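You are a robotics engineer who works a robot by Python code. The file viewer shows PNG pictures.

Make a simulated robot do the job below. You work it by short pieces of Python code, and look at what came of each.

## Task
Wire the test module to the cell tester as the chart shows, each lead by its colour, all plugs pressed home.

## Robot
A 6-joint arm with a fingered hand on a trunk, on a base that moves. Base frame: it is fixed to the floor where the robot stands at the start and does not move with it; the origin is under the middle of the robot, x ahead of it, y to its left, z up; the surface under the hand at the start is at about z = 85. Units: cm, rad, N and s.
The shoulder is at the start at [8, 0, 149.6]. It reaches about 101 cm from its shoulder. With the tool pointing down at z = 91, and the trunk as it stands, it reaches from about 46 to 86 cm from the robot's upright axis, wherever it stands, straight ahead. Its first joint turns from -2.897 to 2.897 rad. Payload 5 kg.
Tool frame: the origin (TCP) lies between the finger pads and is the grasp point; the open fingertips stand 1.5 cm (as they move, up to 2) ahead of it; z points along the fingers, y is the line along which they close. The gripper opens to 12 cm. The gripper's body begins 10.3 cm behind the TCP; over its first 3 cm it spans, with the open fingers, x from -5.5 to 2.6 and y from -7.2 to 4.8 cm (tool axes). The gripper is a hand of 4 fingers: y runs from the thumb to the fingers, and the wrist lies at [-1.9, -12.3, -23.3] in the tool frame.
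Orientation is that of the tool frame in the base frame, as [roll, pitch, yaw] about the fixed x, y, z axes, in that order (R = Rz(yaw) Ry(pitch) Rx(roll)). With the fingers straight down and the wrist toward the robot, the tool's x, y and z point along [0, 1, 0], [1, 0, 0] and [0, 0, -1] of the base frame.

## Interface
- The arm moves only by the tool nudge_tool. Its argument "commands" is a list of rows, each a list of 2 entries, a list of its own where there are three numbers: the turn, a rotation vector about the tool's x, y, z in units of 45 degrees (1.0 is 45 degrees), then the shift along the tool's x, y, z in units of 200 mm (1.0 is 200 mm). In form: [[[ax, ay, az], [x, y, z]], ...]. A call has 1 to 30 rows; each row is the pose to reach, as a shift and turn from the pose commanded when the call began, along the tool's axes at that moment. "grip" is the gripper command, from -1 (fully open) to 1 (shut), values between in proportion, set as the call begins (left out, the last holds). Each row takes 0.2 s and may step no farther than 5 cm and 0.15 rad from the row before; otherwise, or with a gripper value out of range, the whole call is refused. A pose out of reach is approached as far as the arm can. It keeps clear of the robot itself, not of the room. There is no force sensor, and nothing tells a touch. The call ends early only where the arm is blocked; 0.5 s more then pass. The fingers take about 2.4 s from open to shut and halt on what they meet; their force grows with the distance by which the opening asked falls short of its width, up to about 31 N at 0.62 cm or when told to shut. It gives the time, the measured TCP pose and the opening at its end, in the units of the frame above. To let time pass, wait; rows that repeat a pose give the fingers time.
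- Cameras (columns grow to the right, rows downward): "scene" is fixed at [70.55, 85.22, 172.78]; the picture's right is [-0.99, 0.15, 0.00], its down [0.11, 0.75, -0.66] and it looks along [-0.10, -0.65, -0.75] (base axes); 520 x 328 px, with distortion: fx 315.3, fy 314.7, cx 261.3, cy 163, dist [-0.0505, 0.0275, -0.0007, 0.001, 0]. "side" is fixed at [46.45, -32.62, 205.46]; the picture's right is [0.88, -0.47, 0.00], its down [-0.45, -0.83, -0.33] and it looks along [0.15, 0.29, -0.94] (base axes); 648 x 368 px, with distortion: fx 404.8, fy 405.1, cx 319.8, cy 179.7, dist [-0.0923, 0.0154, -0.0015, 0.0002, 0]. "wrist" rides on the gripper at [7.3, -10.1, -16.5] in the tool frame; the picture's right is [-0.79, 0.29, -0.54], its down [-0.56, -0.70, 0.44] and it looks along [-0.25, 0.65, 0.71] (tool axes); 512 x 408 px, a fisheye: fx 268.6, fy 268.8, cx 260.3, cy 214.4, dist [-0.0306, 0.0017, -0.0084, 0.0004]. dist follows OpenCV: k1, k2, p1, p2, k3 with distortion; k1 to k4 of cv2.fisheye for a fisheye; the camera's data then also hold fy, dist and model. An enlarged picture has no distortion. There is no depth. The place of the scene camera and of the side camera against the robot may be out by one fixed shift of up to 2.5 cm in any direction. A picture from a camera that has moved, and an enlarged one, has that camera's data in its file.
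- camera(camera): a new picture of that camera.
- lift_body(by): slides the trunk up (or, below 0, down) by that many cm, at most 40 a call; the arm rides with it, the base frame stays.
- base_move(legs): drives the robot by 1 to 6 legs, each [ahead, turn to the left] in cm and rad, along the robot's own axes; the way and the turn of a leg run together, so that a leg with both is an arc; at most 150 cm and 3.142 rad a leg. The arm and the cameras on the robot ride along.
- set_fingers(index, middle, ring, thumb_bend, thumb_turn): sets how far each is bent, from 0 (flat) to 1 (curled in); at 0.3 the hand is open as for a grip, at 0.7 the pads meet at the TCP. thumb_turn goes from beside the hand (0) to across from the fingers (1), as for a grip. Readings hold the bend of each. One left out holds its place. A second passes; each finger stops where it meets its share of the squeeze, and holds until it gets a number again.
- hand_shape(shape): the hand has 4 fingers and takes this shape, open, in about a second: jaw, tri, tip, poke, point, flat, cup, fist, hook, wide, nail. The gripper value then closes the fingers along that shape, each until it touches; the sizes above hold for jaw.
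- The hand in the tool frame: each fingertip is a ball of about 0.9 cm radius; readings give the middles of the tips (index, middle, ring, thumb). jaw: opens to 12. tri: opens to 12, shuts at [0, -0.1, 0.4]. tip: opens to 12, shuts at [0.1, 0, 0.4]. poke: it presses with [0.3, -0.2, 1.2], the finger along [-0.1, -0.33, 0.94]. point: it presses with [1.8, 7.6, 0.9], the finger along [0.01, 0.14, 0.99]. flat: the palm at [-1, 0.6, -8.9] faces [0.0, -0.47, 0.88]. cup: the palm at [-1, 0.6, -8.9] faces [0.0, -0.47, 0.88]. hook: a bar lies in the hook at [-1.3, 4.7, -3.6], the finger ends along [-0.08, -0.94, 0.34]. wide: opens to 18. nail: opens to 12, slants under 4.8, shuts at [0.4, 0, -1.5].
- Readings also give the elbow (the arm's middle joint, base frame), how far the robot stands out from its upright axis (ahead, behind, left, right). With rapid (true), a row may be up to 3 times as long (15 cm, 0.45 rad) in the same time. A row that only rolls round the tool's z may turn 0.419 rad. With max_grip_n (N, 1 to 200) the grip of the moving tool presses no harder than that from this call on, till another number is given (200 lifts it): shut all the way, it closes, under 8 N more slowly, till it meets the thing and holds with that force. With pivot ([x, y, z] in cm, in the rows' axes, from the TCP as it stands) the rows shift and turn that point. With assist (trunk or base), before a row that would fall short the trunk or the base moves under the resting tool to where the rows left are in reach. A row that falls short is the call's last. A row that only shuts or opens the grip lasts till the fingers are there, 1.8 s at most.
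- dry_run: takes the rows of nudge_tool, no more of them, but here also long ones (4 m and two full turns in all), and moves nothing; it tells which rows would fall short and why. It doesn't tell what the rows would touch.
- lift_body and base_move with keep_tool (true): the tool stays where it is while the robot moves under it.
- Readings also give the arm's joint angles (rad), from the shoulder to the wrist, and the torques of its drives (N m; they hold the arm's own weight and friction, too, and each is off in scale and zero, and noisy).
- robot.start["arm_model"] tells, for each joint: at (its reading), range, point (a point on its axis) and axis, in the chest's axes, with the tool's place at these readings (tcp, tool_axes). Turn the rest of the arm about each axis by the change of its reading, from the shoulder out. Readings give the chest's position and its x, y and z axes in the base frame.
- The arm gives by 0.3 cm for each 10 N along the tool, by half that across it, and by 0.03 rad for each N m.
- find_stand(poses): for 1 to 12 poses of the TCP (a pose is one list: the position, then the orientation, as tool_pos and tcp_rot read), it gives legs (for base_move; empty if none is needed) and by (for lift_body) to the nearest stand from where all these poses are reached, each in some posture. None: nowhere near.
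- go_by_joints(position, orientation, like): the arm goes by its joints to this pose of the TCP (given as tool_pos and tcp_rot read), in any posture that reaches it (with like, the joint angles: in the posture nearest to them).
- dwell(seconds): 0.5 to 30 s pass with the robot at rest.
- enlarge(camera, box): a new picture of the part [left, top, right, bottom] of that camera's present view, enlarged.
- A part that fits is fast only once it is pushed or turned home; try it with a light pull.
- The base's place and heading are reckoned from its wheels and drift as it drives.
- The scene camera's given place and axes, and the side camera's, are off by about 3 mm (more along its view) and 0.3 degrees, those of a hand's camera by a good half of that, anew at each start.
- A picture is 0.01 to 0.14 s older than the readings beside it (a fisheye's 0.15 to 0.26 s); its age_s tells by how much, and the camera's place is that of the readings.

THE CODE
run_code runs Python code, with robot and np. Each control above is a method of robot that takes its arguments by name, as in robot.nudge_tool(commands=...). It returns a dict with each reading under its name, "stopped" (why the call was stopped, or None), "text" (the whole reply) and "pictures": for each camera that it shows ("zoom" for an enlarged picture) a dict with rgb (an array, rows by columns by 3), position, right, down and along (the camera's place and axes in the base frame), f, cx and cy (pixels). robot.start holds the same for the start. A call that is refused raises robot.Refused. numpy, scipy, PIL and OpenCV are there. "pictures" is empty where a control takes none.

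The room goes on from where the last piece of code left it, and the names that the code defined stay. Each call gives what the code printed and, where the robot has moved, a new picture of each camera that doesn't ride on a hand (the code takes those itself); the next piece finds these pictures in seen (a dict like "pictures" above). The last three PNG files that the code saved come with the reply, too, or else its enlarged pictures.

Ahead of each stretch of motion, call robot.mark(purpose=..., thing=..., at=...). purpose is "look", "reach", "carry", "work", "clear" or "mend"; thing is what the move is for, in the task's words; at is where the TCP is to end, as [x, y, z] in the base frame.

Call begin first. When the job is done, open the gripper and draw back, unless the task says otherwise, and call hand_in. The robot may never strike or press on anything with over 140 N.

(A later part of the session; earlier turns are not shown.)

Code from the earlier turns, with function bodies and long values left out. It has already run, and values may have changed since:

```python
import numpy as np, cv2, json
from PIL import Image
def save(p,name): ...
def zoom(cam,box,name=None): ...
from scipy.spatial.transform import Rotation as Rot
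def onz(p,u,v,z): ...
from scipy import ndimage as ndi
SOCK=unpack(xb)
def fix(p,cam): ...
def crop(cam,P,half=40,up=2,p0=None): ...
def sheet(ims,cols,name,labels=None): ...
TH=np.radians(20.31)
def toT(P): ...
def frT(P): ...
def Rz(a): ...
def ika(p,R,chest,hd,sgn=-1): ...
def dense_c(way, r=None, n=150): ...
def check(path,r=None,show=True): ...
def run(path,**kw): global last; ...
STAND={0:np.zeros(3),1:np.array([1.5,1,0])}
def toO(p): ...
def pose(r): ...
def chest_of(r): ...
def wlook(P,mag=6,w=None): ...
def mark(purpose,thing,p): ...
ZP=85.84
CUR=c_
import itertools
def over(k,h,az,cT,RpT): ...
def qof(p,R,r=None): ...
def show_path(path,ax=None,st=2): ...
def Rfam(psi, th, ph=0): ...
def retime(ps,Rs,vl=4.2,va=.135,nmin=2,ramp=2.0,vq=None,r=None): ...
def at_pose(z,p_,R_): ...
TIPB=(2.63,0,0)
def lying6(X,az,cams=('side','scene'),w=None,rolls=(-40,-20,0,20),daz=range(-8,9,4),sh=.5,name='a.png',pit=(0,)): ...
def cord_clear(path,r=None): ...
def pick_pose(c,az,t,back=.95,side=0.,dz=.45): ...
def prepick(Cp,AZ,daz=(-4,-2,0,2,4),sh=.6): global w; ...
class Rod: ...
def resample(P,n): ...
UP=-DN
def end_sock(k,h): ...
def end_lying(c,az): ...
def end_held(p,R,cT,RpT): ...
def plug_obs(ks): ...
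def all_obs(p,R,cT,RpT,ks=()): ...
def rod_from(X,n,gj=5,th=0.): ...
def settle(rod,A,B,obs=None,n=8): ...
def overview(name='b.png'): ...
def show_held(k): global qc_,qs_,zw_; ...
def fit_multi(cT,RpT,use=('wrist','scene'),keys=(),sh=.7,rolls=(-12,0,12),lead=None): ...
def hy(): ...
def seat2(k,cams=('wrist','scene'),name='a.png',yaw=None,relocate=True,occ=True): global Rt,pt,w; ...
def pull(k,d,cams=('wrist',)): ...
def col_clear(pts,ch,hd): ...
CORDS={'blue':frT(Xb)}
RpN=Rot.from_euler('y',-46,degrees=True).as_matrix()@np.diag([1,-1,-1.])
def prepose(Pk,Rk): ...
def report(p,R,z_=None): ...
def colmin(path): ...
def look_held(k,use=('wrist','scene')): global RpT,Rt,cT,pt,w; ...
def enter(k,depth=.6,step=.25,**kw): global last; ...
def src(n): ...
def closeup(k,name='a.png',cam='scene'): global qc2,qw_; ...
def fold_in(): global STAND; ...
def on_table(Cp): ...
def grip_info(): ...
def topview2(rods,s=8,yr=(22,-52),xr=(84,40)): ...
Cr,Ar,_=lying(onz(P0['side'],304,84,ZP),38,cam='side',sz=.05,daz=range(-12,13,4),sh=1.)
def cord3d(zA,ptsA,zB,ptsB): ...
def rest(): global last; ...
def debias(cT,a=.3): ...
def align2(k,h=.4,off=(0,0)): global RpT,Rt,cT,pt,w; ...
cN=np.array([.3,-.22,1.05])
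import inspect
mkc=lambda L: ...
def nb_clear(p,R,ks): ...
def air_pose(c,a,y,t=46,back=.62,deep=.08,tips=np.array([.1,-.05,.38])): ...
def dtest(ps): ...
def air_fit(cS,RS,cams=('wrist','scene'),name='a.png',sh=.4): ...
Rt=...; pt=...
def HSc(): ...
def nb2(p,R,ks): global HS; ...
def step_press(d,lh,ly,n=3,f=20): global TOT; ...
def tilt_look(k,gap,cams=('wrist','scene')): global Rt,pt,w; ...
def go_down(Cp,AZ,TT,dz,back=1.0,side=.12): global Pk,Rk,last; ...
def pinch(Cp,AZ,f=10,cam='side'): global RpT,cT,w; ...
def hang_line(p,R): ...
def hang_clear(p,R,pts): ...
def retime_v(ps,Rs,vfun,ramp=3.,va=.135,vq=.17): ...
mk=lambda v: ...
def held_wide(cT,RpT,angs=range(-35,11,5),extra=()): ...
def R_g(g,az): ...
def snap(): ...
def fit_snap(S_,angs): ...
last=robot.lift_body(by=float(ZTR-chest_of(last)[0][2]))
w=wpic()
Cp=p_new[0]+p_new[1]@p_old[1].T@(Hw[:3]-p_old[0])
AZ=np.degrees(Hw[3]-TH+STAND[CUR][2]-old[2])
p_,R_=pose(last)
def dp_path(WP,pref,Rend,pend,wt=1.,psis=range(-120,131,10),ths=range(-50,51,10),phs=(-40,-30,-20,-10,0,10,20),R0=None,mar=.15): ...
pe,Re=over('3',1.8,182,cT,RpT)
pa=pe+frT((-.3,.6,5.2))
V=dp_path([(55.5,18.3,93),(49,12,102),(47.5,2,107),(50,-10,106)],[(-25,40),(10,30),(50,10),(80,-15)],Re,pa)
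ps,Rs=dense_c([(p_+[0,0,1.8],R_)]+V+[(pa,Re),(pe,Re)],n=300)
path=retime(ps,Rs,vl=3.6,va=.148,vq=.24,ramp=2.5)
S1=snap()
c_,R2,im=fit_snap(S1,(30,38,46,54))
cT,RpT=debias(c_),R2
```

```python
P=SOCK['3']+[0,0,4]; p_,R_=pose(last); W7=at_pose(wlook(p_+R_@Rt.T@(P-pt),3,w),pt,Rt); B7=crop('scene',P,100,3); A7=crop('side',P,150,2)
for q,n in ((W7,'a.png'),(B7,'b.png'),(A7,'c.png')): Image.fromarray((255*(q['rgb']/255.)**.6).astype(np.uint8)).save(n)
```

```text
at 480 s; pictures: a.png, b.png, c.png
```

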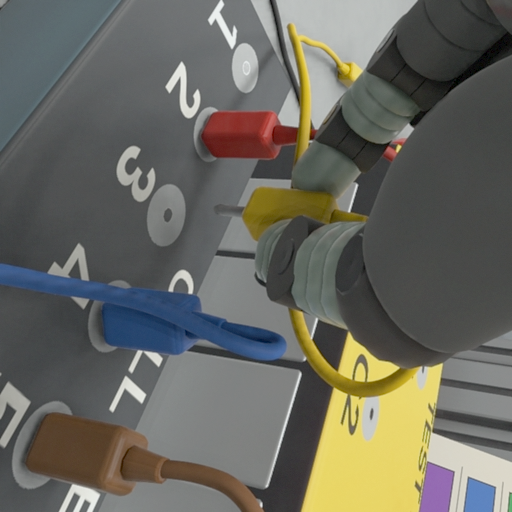

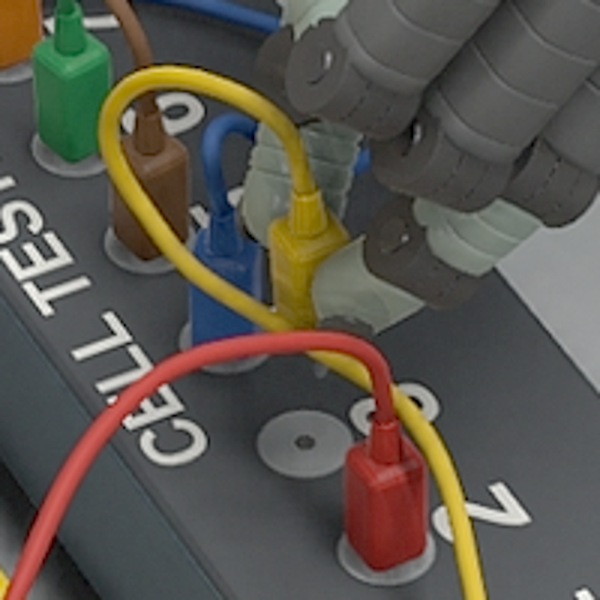

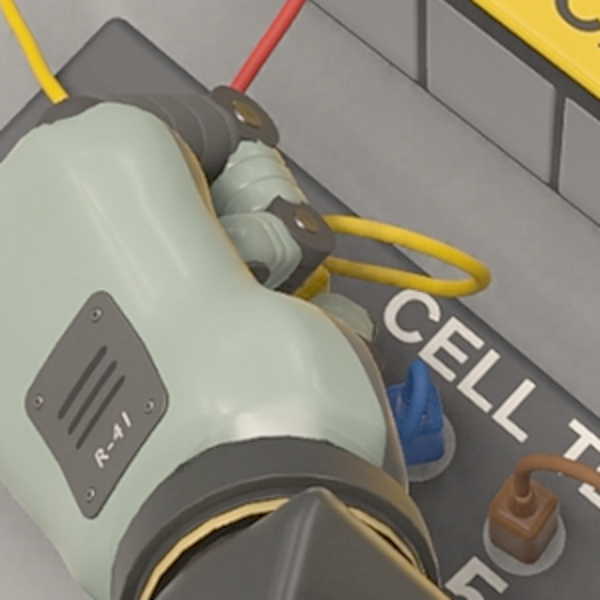

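```python
cord3d(W7,[(293,30),(301,70),(305,110),(304,145),(298,175),(296,315),(305,345),(325,372),(360,390),(390,385),(408,372)],B7,[(478,600),(467,540),(452,480),(430,430),(400,398),(350,368),(280,328),(220,290),(175,250),(135,200),(110,140),(113,100),(150,76),(200,80),(255,105),(290,145),(303,190)])
print(toT(SOCK['3']),[toT(pt+Rt@np.array(t)).round(2) for t in last['fingertips']])
```

```text
(293, 30) []
(301, 70) [[54.61, -13.48, 93.71]]
(305, 110) [[54.23, -15.96, 94.86]]
(304, 145) [[54.63, -17.25, 95.12]]
(298, 175) [[55.02, -18.23, 95.09]]
(296, 315) [[56.74, -22.2, 95.76], [53.95, -23.55, 97.29]]
(305, 345) [[57.0, -22.96, 96.23], [54.38, -24.09, 97.57]]
(325, 372) [[57.24, -23.53, 96.97], [55.09, -24.39, 97.98]]
(360, 390) [[57.3, -23.84, 98.12], [56.19, -24.26, 98.57]]
(390, 385) [[57.17, -23.62, 98.99]]
(408, 372) [[57.61, -23.02, 99.27], [56.99, -23.27, 99.47]]
[ 54.777 -20.256  90.982] [array([ 54.41, -18.66,  96.21]), array([ 50.97, -20.46, 102.96]), array([ 52.41, -20.67, 105.06]), array([ 54.31, -21.43,  96.26])]
at 480 s; pictures: none, as the robot has not moved
```

```python
mark('work','plug yellow into 3',SOCK['3']+[0,0,4.]); align2('3',h=.35)
```

```text
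t 481.5 T [ 54.6  -20.33  95.  ] gap 1.03 tips [0.22, 1.3, 0.5] [0.08, -1.52, 0.27] q [-0.375, -0.047, 0.0, 2.119, 0.902, -1.721, -1.988] stopped None
  tq [-0.11, 9.08, -0.5, 9.23, 1.62, 0.71, 0.18]
t 482.0 T [ 54.6  -20.33  95.01] gap 1.03 tips [0.22, 1.3, 0.5] [0.08, -1.52, 0.27] q [-0.377, -0.047, 0.0, 2.119, 0.902, -1.721, -1.988] stopped None
locate dT [-0.13  0.28  0.03] [-0.001 -0.    -0.001] {'C2': 0.001, '1': 0.003, '3': 0.004}
refit c [ 0.29 -0.22  0.96] moved [-0.07 -0.02 -0.02] pitch 52.1 yaw -3.2 rms 0.54 score 0.76
tip - socket (T) [ 0.18 -0.13  0.34] axis [ 0.035 -0.046 -0.998]
model: wrist tip [173. 233.] side back [741. 208.] scene tip ball [1256.  314.]
tip - socket [ 0.18 -0.13  0.34] axis [ 0.035 -0.046 -0.998]
at 482 s; pictures: scene, side, a.png, b.png
```

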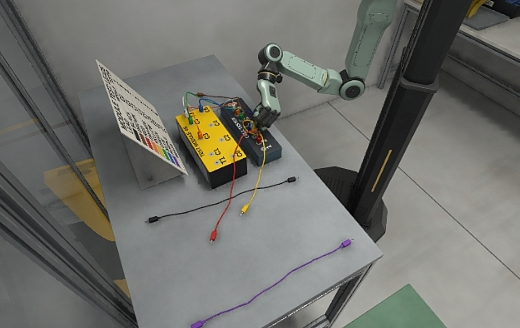

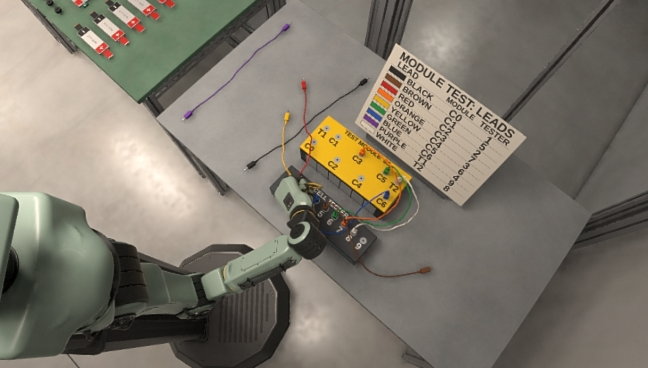

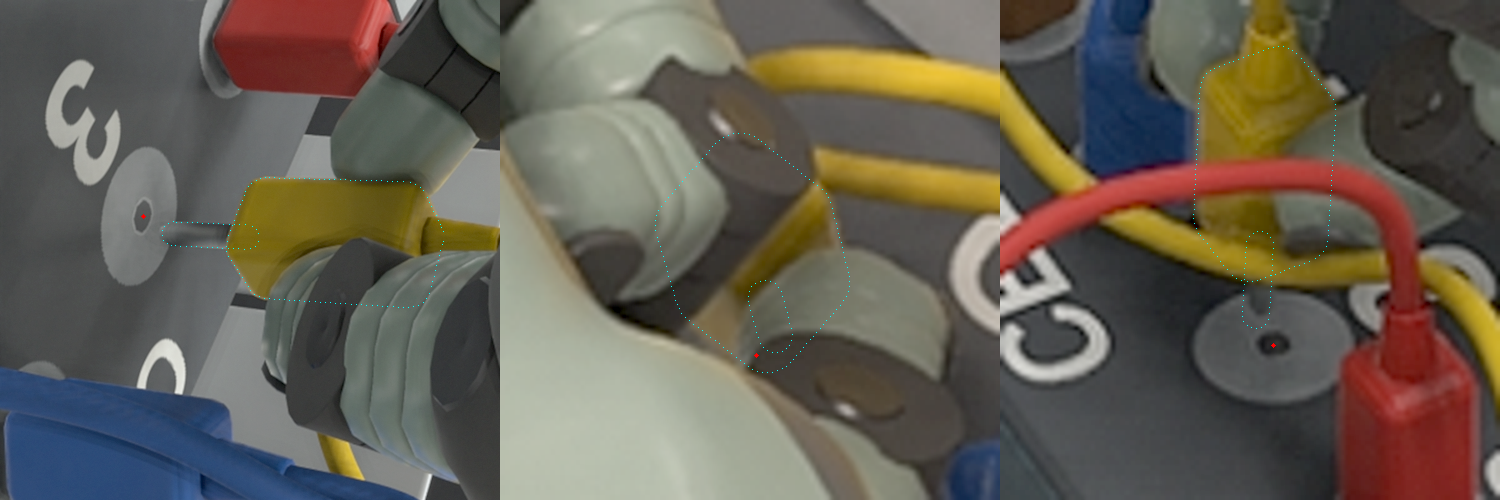

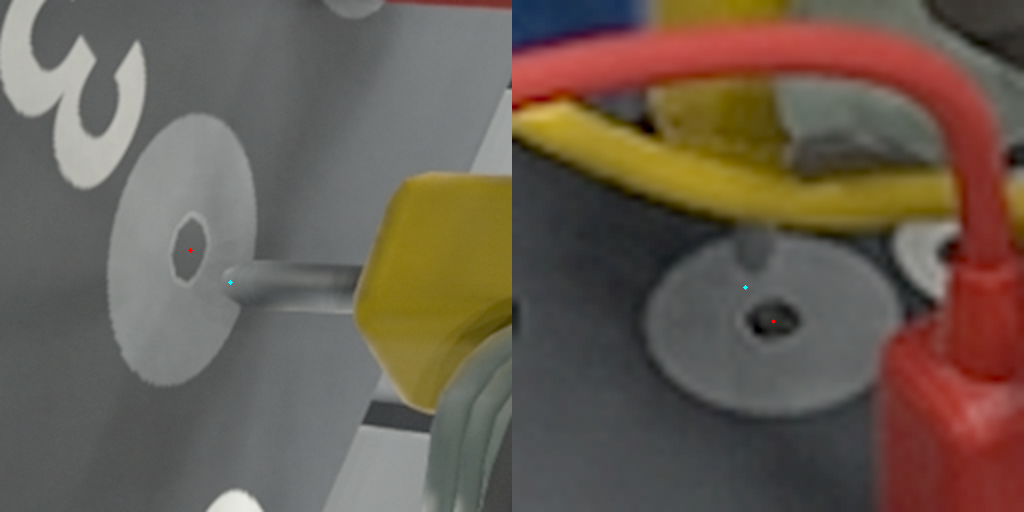

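```python
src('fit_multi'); cT,RpT=fit_multi(cT,RpT,('wrist','scene'),keys=[(qc2,(755-512,251),TIPB,.02)],rolls=(0,)); show_held('3'); closeup('3','b.png')
```

```text
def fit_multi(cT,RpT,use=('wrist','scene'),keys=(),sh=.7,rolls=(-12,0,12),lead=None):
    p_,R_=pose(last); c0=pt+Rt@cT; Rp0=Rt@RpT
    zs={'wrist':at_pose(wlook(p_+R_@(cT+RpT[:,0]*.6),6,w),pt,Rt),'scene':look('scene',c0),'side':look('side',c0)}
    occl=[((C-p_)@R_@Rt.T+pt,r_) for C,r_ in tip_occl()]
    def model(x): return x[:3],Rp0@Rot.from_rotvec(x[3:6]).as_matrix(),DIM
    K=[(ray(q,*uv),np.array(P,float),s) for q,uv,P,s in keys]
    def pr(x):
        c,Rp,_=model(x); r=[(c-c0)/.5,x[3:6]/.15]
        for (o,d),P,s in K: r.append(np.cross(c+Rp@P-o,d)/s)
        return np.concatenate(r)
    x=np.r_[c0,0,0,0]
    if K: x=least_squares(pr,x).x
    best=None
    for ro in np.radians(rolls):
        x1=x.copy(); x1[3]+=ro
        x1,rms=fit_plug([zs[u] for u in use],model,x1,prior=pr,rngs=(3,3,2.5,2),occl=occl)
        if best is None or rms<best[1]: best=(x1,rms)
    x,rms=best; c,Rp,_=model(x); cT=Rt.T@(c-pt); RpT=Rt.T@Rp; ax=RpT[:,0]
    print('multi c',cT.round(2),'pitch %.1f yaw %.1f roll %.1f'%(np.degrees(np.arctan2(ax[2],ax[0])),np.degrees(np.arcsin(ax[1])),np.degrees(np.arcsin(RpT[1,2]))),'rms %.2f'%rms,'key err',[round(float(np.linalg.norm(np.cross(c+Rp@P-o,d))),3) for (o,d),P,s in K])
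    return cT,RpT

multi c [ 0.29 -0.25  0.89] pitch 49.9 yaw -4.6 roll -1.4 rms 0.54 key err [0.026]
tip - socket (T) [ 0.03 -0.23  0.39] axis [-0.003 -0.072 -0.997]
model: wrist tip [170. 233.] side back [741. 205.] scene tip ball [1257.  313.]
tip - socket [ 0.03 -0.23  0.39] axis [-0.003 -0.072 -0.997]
at 482 s; pictures: a.png, b.png
```

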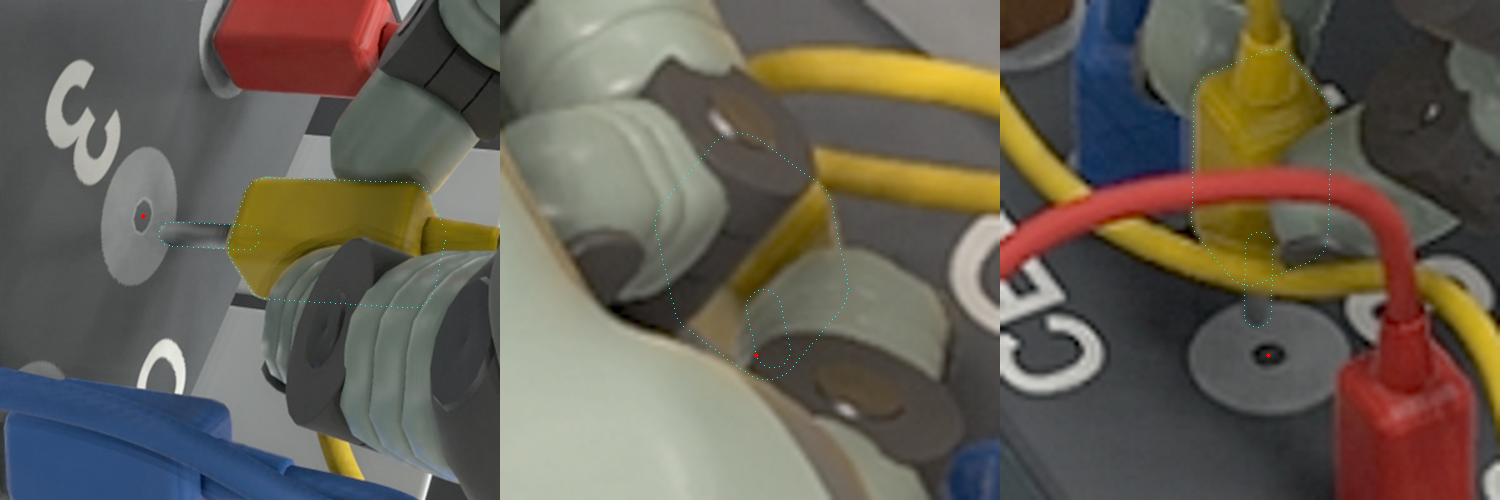

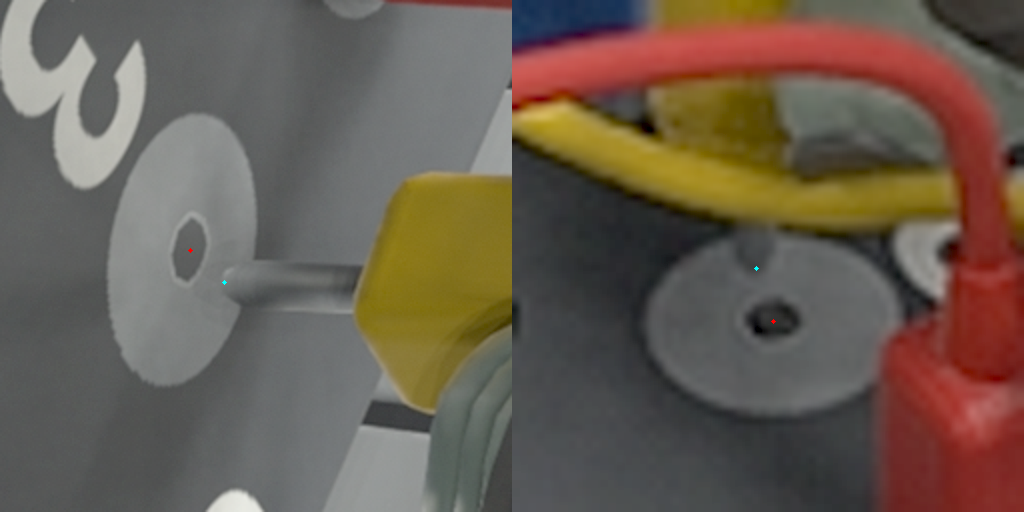

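```python
align2('3',h=.3); cT,RpT=fit_multi(cT,RpT,('wrist','scene'),rolls=(0,)); show_held('3'); closeup('3','b.png')
```

```text
t 482.7 T [ 54.44 -20.3   95.12] gap 1.03 tips [0.22, 1.3, 0.5] [0.08, -1.52, 0.27] q [-0.337, -0.044, 0.0, 2.082, 0.979, -1.721, -1.995] stopped None
  tq [-0.27, 9.36, -0.51, 9.19, 1.81, 0.75, 0.16]
t 483.2 T [ 54.45 -20.27  95.12] gap 1.03 tips [0.22, 1.3, 0.5] [0.08, -1.52, 0.27] q [-0.337, -0.044, 0.0, 2.084, 0.977, -1.719, -1.995] stopped None
locate dT [ 0.03  0.14 -0.  ] [ 0.    -0.002 -0.003] {'C2': 0.003, '1': 0.006, '3': 0.007}
refit c [ 0.29 -0.25  0.89] moved [-0.  0. -0.] pitch 50.1 yaw -4.8 rms 0.40 score 0.78
tip - socket (T) [ 0.08 -0.06  0.45] axis [ 0.006 -0.007 -1.   ]
model: wrist tip [171. 234.] side back [750. 210.] scene tip ball [1255.  313.]
tip - socket [ 0.08 -0.06  0.45] axis [ 0.006 -0.007 -1.   ]
multi c [ 0.29 -0.23  0.92] pitch 50.4 yaw -4.6 roll -1.7 rms 0.48 key err []
tip - socket (T) [ 0.11 -0.04  0.44] axis [ 0.012 -0.004 -1.   ]
model: wrist tip [171. 234.] side back [750. 209.] scene tip ball [1258.  316.]
tip - socket [ 0.11 -0.04  0.44] axis [ 0.012 -0.004 -1.   ]
at 483 s; pictures: scene, side, a.png, b.png
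```

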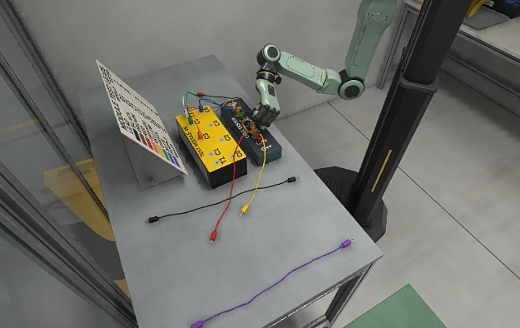

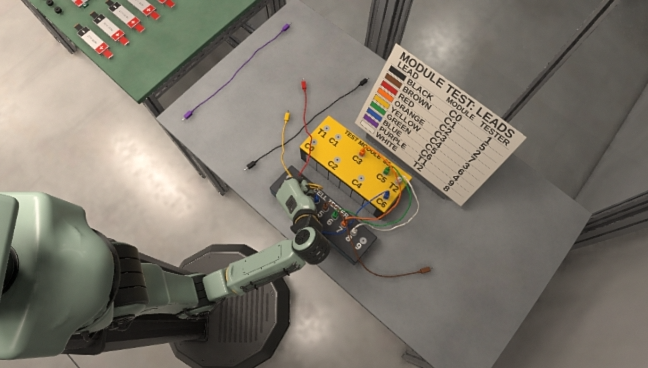

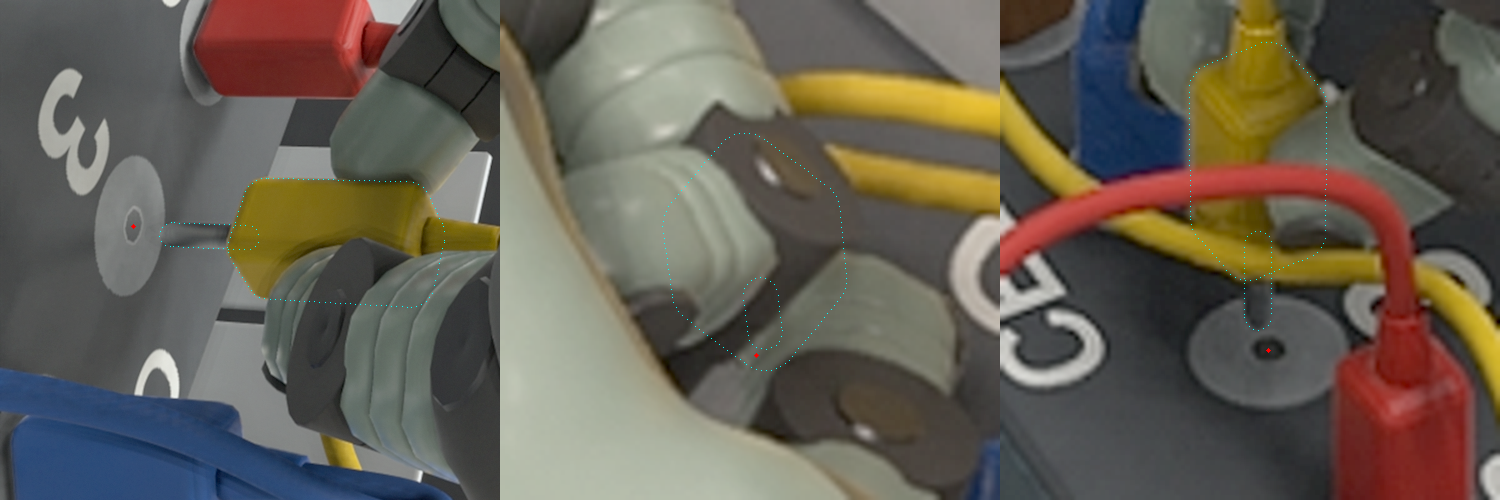

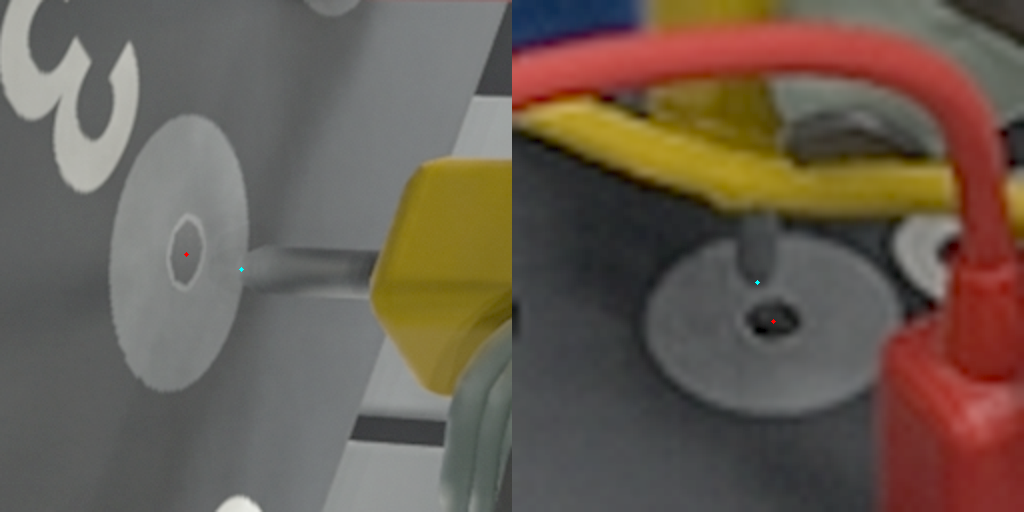

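```python
enter('3',.7); TOT=np.zeros(3); print(last['joint torques'])
step_press(.5,-.08,-.15); x=tilt_look('3',.65)
```

```text
t 485.3 T [ 54.45 -20.18  94.03] gap 1.01 tips [0.22, 1.3, 0.5] [0.02, -1.51, 0.32] q [-0.337, -0.047, 0.0, 2.058, 0.979, -1.712, -2.007] stopped None
[0.23, 7.94, -0.47, 7.83, 1.05, 0.27, 0.28]
t 486.3 T [ 54.34 -20.3   93.65] gap 0.84 tips [0.22, 1.3, 0.5] [-0.13, -1.37, 0.25] q [-0.335, -0.049, 0.0, 2.047, 0.976, -1.71, -2.018] stopped None
  tq [0.65, 8.07, -0.82, 7.27, 0.48, 0.27, 0.24]
[0.74, 8.2, -0.57, 7.15, 0.47, 0.37, 0.25] [[0.22, 1.3, 0.5], [-0.13, -1.37, 0.25]]
gap 0.57 yaw 97 top leans (x,y) -0.003 0.017 shift [ 0.   -0.01] rms 0.43
tip - socket [-0.08 -0.04 -0.95] axis [-0.005  0.002 -1.   ]
at 487 s; pictures: scene, side, a.png, b.png
```

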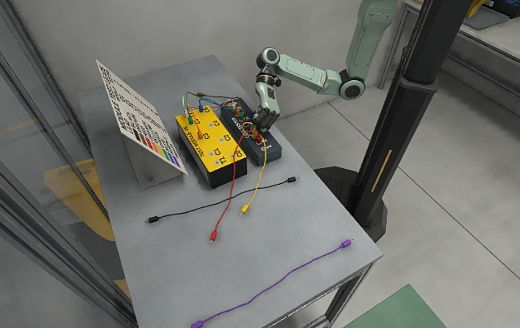

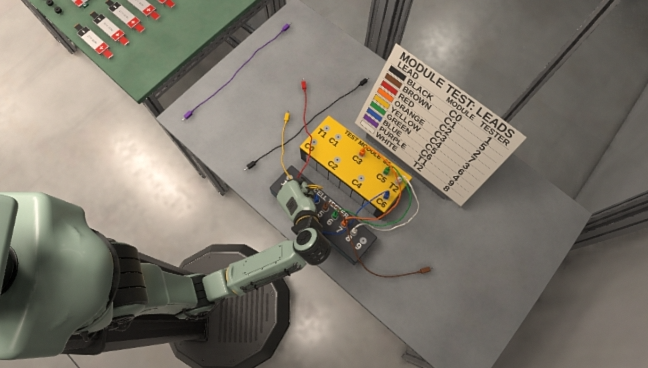

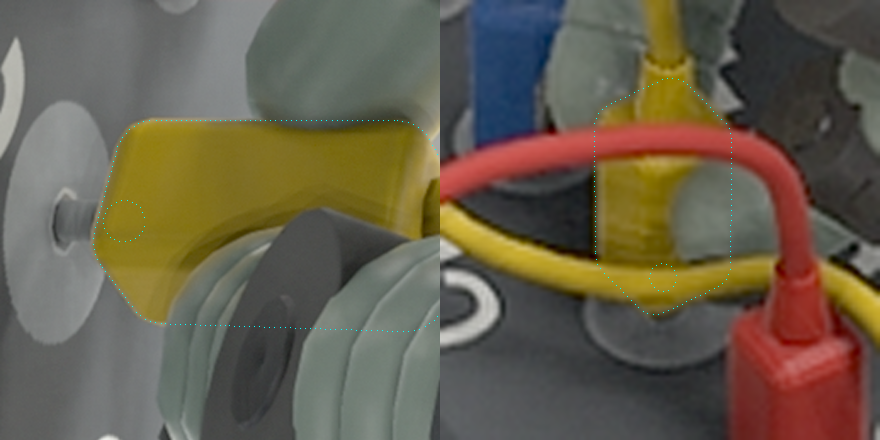

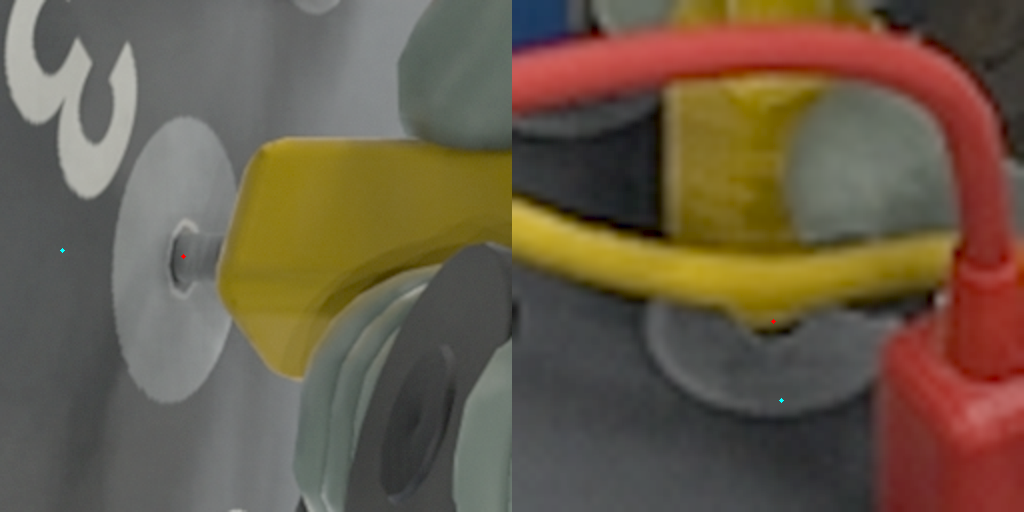

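```python
step_press(1.45,-.15,-.18,n=5,f=22); g=seat2('3',('wrist',),name='b.png')
if g[0]<.08:
    PRESSED=TOT; g=pull('3',1.45,('wrist',))
```

```text
t 488.1 T [ 54.39 -20.44  92.84] gap 0.77 tips [0.29, 1.27, 0.51] [-0.25, -1.18, 0.32] q [-0.333, -0.052, 0.0, 2.021, 0.977, -1.691, -2.047] stopped None
  tq [1.74, 3.51, -0.7, 1.81, -2.41, -0.12, 0.27]
[1.03, 3.83, -0.74, 1.87, -2.31, -0.14, 0.28] [[0.29, 1.27, 0.51], [-0.25, -1.18, 0.32]]
seat 3 wrist gap -0.24 yaw 99 rms 0.60 score 0.93
t 489.8 T [ 54.49 -20.15  93.13] gap 0.53 tips [0.33, 1.25, 0.57] [-0.12, -1.49, 0.42] q [-0.342, -0.052, 0.0, 2.042, 0.965, -1.703, -2.021] stopped None
  tq [0.24, 12.8, -0.57, 12.41, 3.39, 1.67, -0.01]
seat 3 wrist gap -0.12 yaw 107 rms 1.22 score 0.98
at 490 s; pictures: scene, side, b.png, a.png
```

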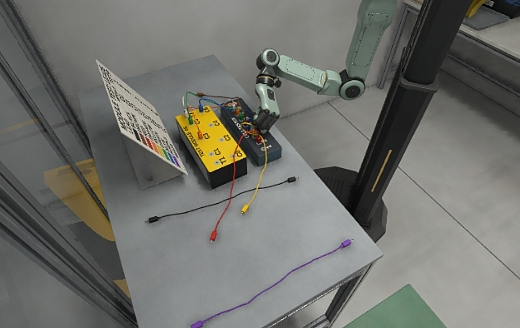

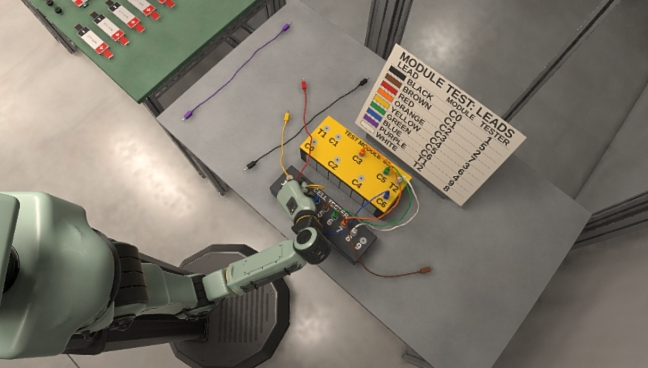

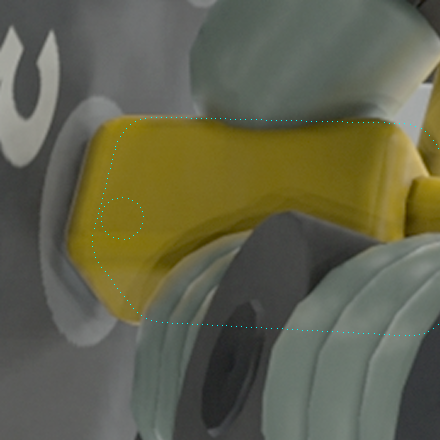

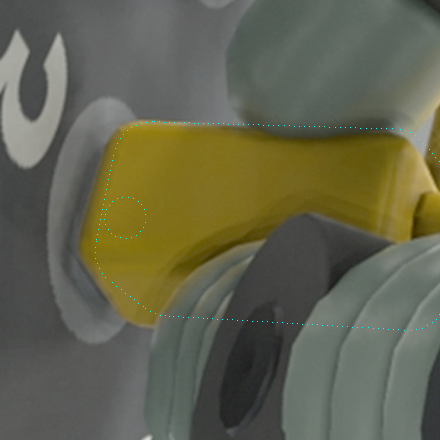

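```python
fold_in(); a_=fix(zoom('side',[240,70,360,190]),'side'); save(a_,'b.png')
X=onz(fix(robot.camera(camera='side')['pictures']['side'],'side'),286,116,ZP) if False else None
m=a_['rgb'].astype(float)+1; m=(m[...,0]/m[...,1]<1.45)&(m[...,0]/m[...,2]>2.4); m[200:]=0; m[:,330:]=0; y,x=np.nonzero(ndi.binary_opening(m,np.ones((9,9)))); X=onz(a_,x.mean(),y.mean(),ZP+.3); X[2]=ZP; print(toT(X))
x=lying6(X,30,daz=range(-16,17,4),rolls=(-20,0,20)); Cyf=x[:3].copy(); Ayf=np.degrees(x[3]-TH)
x=lying6(Cr,Ar,rolls=(-20,0,20),name='c.png'); print(Ar)
```

```text
[71.013  3.746 85.84 ]
  T [70.94  3.67 85.9 ] az 32.9 pitch 0.7 roll 4.9 rms 0.68 sc 0.86
  T [70.94  3.65 85.88] az 30.0 pitch 3.1 roll -0.4 rms 0.83 sc 0.86
  T [70.92  3.66 85.92] az 33.3 pitch 1.3 roll -36.7 rms 0.84 sc 0.85
  T [83.82  7.75 85.82] az 49.9 pitch -3.7 roll -2.1 rms 0.69 sc 0.84
  T [83.82  7.75 85.81] az 50.0 pitch -4.1 roll -2.0 rms 0.71 sc 0.84
  T [83.82  7.8  85.92] az 49.4 pitch 6.6 roll -21.0 rms 0.87 sc 0.86
50.39265941164663
at 490 s; pictures: b.png, a.png, c.png
```

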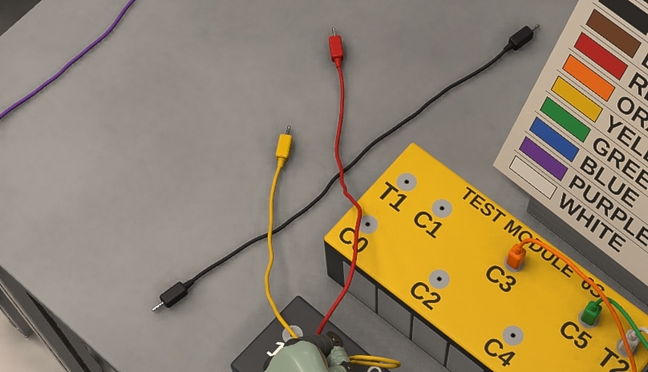

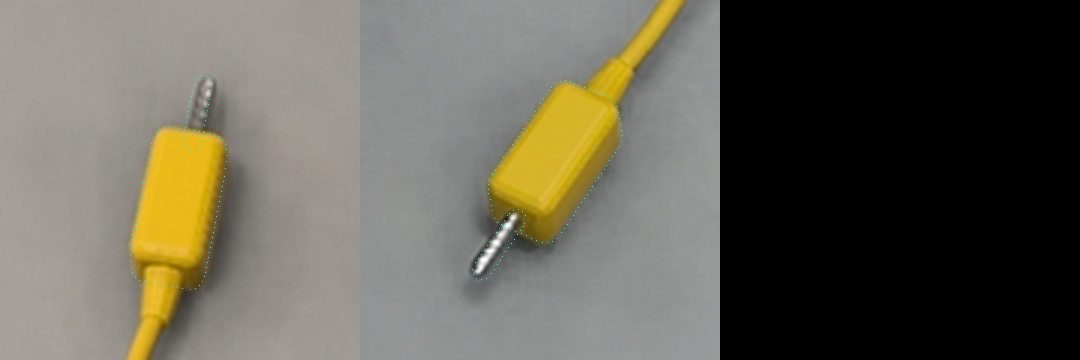

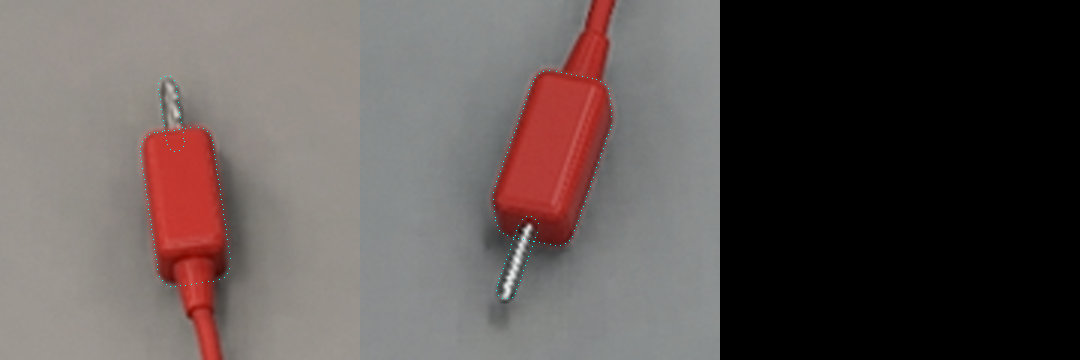

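```python
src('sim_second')
p_,R_=pose(last); Pk,Rk=pick_pose(Cyf,Ayf,46); pre=prepose(Pk,Rk); print(report(Pk,Rk))
CORDS['red']=mkc([(54.8,-16.65,94.6),(55.3,-16.6,96.6),(58,-15.8,97.3),(62,-14.2,96.3),(66,-12,95.2),(69.3,-9.3,94.5),(72,-6,89.5),(76,-2,85.8),(82,5.7,85.7)])
pa=pre+frT((-2.5,-1,5.5))
V=dp_path([(51,-18.5,102.5),(52.5,-10,107),(58,-2,104.5)],[(85,-30),(45,0),(-10,28)],Rk,pa)
ps,Rs=dense_c([(p_-R_[:,2]*2.4+[0,0,.1],R_)]+V+[(pa,Rk),(pre,Rk)],n=300); path=retime(ps,Rs,vl=4,va=.148,vq=.24,ramp=2.5); check(path); cord_clear(path); print(colmin(path),dtest(path[:30])); print([nb2(p,R,['2','4']) for p,R in path[:4]])
```

```text
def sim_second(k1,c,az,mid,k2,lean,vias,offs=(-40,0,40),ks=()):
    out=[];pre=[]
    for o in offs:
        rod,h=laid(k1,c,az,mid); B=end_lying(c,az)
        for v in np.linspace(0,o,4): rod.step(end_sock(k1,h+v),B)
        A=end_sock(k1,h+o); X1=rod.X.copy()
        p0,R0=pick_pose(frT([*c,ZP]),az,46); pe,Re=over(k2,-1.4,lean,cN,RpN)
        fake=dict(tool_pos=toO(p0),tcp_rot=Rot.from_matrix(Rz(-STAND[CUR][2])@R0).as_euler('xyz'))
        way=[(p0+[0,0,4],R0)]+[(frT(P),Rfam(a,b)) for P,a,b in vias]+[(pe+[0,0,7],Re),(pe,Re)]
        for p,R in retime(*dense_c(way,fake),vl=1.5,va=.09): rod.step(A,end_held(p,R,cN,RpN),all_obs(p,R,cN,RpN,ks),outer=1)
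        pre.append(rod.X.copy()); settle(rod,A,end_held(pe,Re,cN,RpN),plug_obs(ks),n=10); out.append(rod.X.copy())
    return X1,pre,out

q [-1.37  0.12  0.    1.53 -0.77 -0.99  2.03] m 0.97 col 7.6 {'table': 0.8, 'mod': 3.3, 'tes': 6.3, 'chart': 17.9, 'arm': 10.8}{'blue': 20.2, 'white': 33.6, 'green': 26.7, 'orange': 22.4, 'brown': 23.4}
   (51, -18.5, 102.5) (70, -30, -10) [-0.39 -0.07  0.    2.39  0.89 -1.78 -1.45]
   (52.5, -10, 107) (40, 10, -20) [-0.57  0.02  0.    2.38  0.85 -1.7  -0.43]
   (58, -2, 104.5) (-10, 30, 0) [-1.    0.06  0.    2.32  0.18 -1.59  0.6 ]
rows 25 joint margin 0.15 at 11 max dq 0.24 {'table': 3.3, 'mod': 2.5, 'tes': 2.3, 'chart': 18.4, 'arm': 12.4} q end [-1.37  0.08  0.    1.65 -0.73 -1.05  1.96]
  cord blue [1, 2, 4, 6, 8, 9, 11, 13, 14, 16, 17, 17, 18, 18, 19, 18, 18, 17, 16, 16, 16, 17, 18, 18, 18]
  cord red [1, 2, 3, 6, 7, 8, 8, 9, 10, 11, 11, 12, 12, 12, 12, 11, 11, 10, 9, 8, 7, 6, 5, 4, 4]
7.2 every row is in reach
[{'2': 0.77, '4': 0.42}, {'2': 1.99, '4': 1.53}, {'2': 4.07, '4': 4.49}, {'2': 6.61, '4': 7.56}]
at 490 s; pictures: scene, side
```

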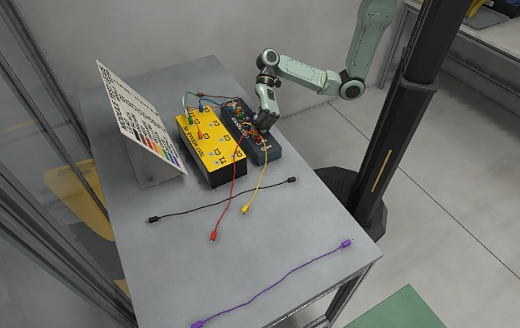

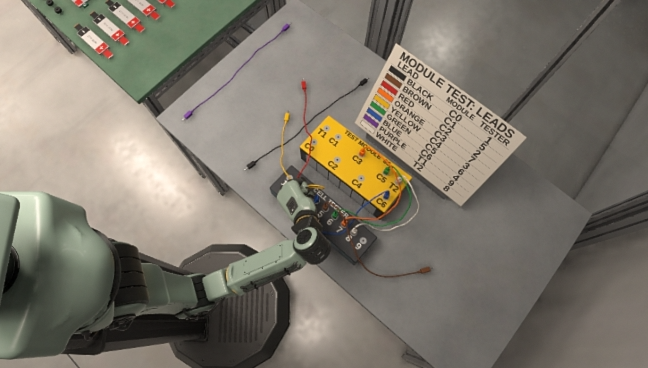

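```python
mark('reach','yellow lead, free plug',Pk); run([(p_-[0,0,.15],R_)]*3+path,grip=.69,max_grip_n=8); rest(); print(last['joint torques'])
Cp,AZ=prepick(Cyf,Ayf,daz=range(-6,7,2),sh=.9); print(toT(on_table(Cp)),toT(Cyf))
P=frT([56,-14,94]); A7=fix(zoom('side',[255,120,365,220]),'side'); B7=fix(zoom('scene',[215,100,295,200]),'scene'); save(A7,'b.png'); save(B7,'c.png')
```

```text
t 495.7 T [68.77  2.17 89.26] gap 1.87 tips [0.16, 1.97, 0.57] [0.02, -1.88, 0.25] q [-1.367, 0.084, 0.0, 1.662, -0.735, -1.052, 1.958] stopped None
  err [-0.04 -0.13  0.38] [ 0.003 -0.007 -0.001]
[0.01, 13.85, -0.68, 11.5, -1.0, 0.99, 0.06]
lying T [70.59  3.74 85.88] az 31.9 rms 0.46 score 0.78
[70.616  3.736 85.84 ] [70.935  3.675 85.898]
at 496 s; pictures: scene, side, a.png, b.png, c.png
```

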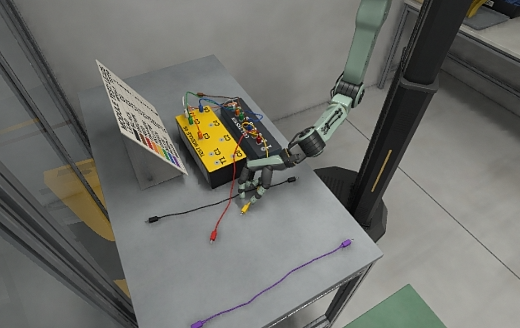

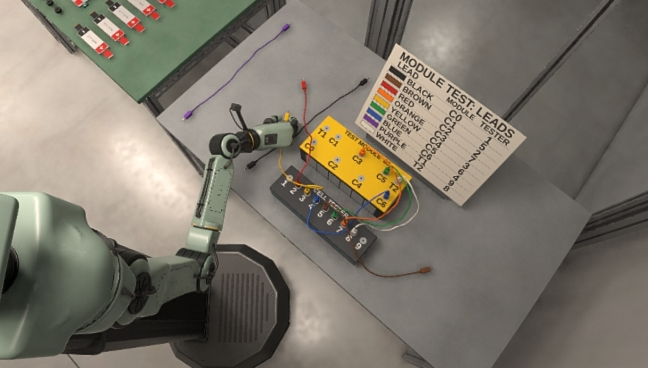

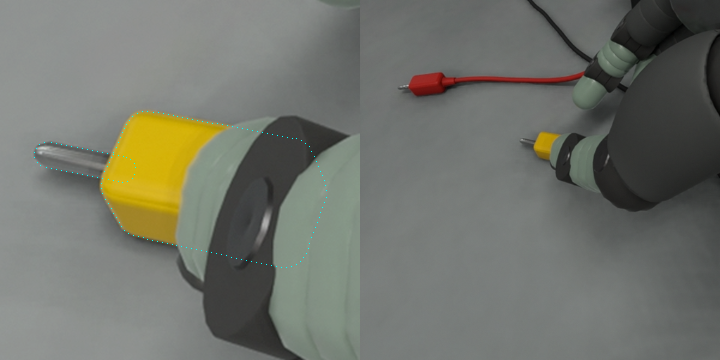

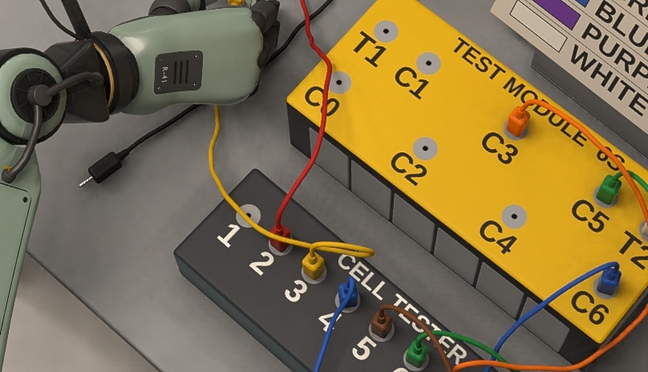

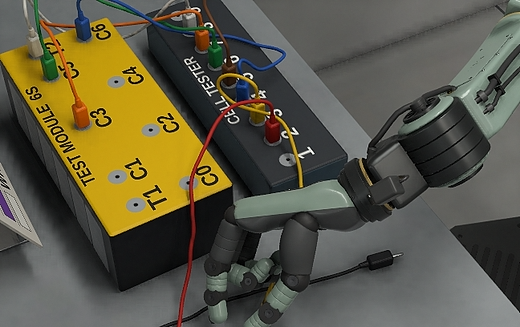

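```python
P=frT([56,-19,95]); A7=crop('side',P,150,2); B7=crop('scene',P,100,3)
sheet([(255*(q['rgb']/255.)**.7).astype(np.uint8) for q in (A7,B7)],2,'a.png')
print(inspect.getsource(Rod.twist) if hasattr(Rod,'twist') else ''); print(cN,RpN.round(2)); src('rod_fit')
```

```text
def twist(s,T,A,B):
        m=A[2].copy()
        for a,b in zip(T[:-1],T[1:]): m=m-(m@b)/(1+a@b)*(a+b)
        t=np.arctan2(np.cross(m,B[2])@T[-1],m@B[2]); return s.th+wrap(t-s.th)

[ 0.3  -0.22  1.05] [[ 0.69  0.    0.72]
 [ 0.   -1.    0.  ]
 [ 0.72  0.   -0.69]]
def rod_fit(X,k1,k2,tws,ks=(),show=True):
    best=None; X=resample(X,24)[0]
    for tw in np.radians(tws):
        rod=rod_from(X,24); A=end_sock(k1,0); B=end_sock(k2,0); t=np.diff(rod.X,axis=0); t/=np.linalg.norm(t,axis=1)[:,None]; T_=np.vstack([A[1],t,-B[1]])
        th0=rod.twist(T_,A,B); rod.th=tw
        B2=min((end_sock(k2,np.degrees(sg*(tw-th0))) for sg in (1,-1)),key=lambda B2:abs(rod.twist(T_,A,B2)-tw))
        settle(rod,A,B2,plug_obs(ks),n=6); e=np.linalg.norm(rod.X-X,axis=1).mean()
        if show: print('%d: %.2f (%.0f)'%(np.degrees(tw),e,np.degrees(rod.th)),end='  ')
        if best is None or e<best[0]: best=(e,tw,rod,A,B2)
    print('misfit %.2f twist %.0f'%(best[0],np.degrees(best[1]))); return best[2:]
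at 496 s; pictures: a.png
```

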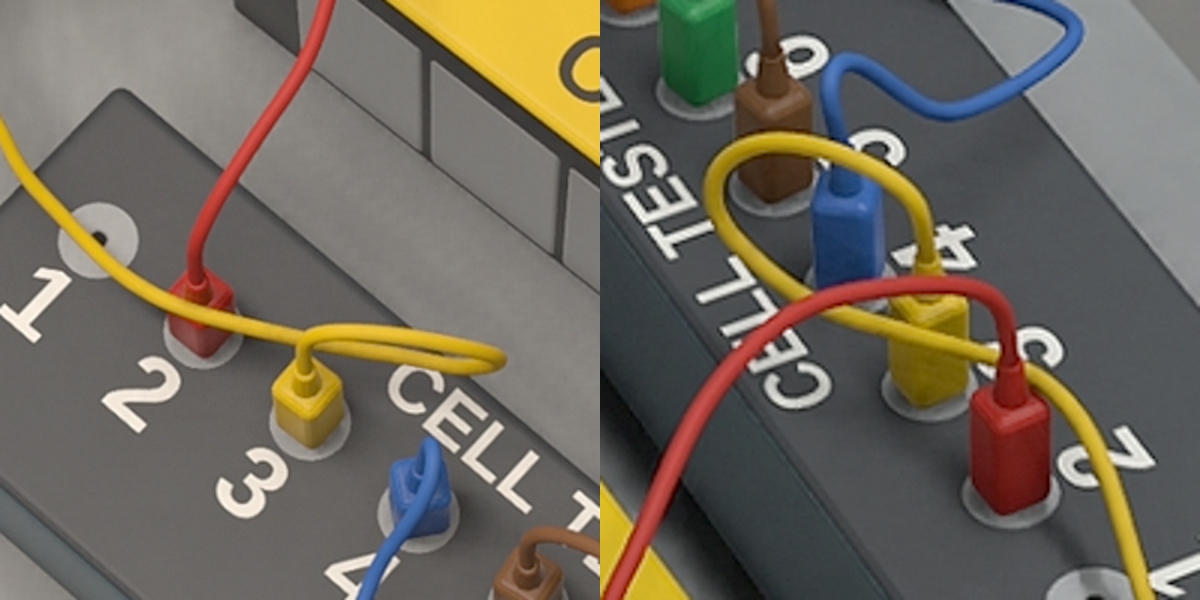

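```python
cord3d(A7,[(310,338),(340,330),(400,334),(460,344),(500,357),(470,366),(430,358),(370,349),(300,340),(250,328),(200,313),(150,290),(100,255)],B7,[(328,235),(320,205),(290,175),(240,152),(180,141),(130,152),(112,190),(135,240),(190,290),(260,322),(330,342),(400,358),(450,385),(490,440),(520,510),(540,590)])
```

```text
(310, 338) [[55.11, -20.16, 96.58], [55.77, -19.43, 93.58]]
(340, 330) [[55.6, -20.68, 97.1], [56.38, -19.91, 93.79]]
(400, 334) [[56.45, -21.83, 97.18], [57.23, -21.09, 93.93]]
(460, 344) [[57.31, -22.96, 96.76], [57.89, -22.46, 94.42]]
(500, 357) [[58.03, -23.6, 95.38]]
(470, 366) [[57.16, -23.42, 96.33], [57.72, -22.93, 94.03]]
(430, 358) [[56.59, -22.65, 96.7], [57.32, -21.99, 93.64]]
(370, 349) [[55.77, -21.47, 96.87], [56.58, -20.71, 93.48]]
(300, 340) [[54.99, -19.93, 96.22], [55.58, -19.28, 93.54]]
(250, 328) [[54.94, -18.23, 93.83]]
(200, 313) [[54.37, -17.12, 94.08]]
(150, 290) [[54.0, -15.79, 94.02]]
(100, 255) [[53.98, -14.09, 93.44]]
at 496 s; pictures: none, as the robot has not moved
```

```python
import copy
Fy=toT(Cyf); B0=end_lying(Fy,32)
XY=np.array([toT(SOCK['3'])+[0,0,3.9],(55.11,-20.16,96.4),(55.6,-20.68,97.1),(56.45,-21.83,97.18),(57.31,-22.96,96.76),(58.03,-23.6,95.38),(57.72,-22.93,94.03),(57.32,-21.99,93.64),(56.58,-20.71,93.48),(55.58,-19.28,93.54),(54.94,-18.23,93.83),(54.37,-17.12,94.08),(54,-15.79,94.02),(53.98,-14.09,93.44),(54.8,-10.5,91.4),(57.3,-7,87.5),(60.5,-4,85.6),(64.5,-.8,85.4),B0[0]],float)
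print('length',resample(XY,28)[1])
def rod_lying(X,k,B,tws,ks,n=28):
    best=None; X=resample(X,n)[0]
    for tw in np.radians(tws):
        rod=rod_from(X,n); t=np.diff(rod.X,axis=0); t/=np.linalg.norm(t,axis=1)[:,None]; T_=np.vstack([UP,t,-B[1]]); rod.th=tw
        h=min(range(0,360,3),key=lambda h:abs(rod.twist(T_,end_sock(k,h),B)-tw)); A=end_sock(k,h)
        settle(rod,A,B,plug_obs(ks),n=5); e=np.linalg.norm(rod.X-X,axis=1).mean(); print('%d: %.2f (%.0f)'%(np.degrees(tw),e,np.degrees(rod.th)),end='  ')
        if best is None or e<best[0]: best=(e,rod,h)
    print(); return best[1:]
KS=('2','3','4','5','6','7','8','C3','C5','C6','T2')
rodY,hY=rod_lying(XY,'3',B0,(-60,-30,0,30,60,90),KS); print(hY)
def sim_carry(rod,A,c,az,k2,lean,vias,ks,tt=46):
    rod=copy.deepcopy(rod); p0,R0=pick_pose(frT([*c[:2],ZP]),az,tt); pe,Re=over(k2,-1.4,lean,cN,RpN)
    fake=dict(tool_pos=toO(p0),tcp_rot=Rot.from_matrix(Rz(-STAND[CUR][2])@R0).as_euler('xyz'))
    way=[(p0+[0,0,4],R0)]+[(frT(v[0]),Rfam(*v[1:])) for v in vias]+[(pe+[0,0,7],Re),(pe,Re)]; hist=[]
    for p,R in retime(*dense_c(way,fake),vl=1.5,va=.09): rod.step(A,end_held(p,R,cN,RpN),all_obs(p,R,cN,RpN,ks),outer=1); hist.append(rod.X.copy())
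    X1=rod.X.copy(); settle(rod,A,end_held(pe,Re,cN,RpN),plug_obs(ks),n=10); return X1,rod.X.copy(),np.degrees(rod.th),hist
res_=[]
for nm,lean,vias in (('direct',100,[((66,-2,102),-45,20),((65,-18,110),-10,-30)]),('high',100,[((64,-3,108),-45,20),((60,-20,122),-10,-20),((64,-40,116),10,-40),((67,-37,108),10,-44)]),('high130',130,[((64,-3,108),-45,20),((60,-20,122),0,-20),((64,-40,116),35,-40),((67,-37,108),40,-44)])):
    X1,X2,th,hist=sim_carry(rodY,end_sock('3',hY),Fy,32,'C4',lean,vias,KS); print(nm,'twist',round(th)); res_.append(topview2([rodY.X]+hist[len(hist)//2::len(hist)//6][:2]+[X1,X2]))
sheet(res_,2,'a.png')
```

```text
length 44.01567485910836
-59: 5.07 (2)  -29: 5.18 (20)  0: 4.91 (40)  29: 4.95 (50)  59: 2.45 (40)  90: 2.04 (-41)  
273
direct twist 29
high twist 29
high130 twist 25
at 496 s; pictures: a.png
```

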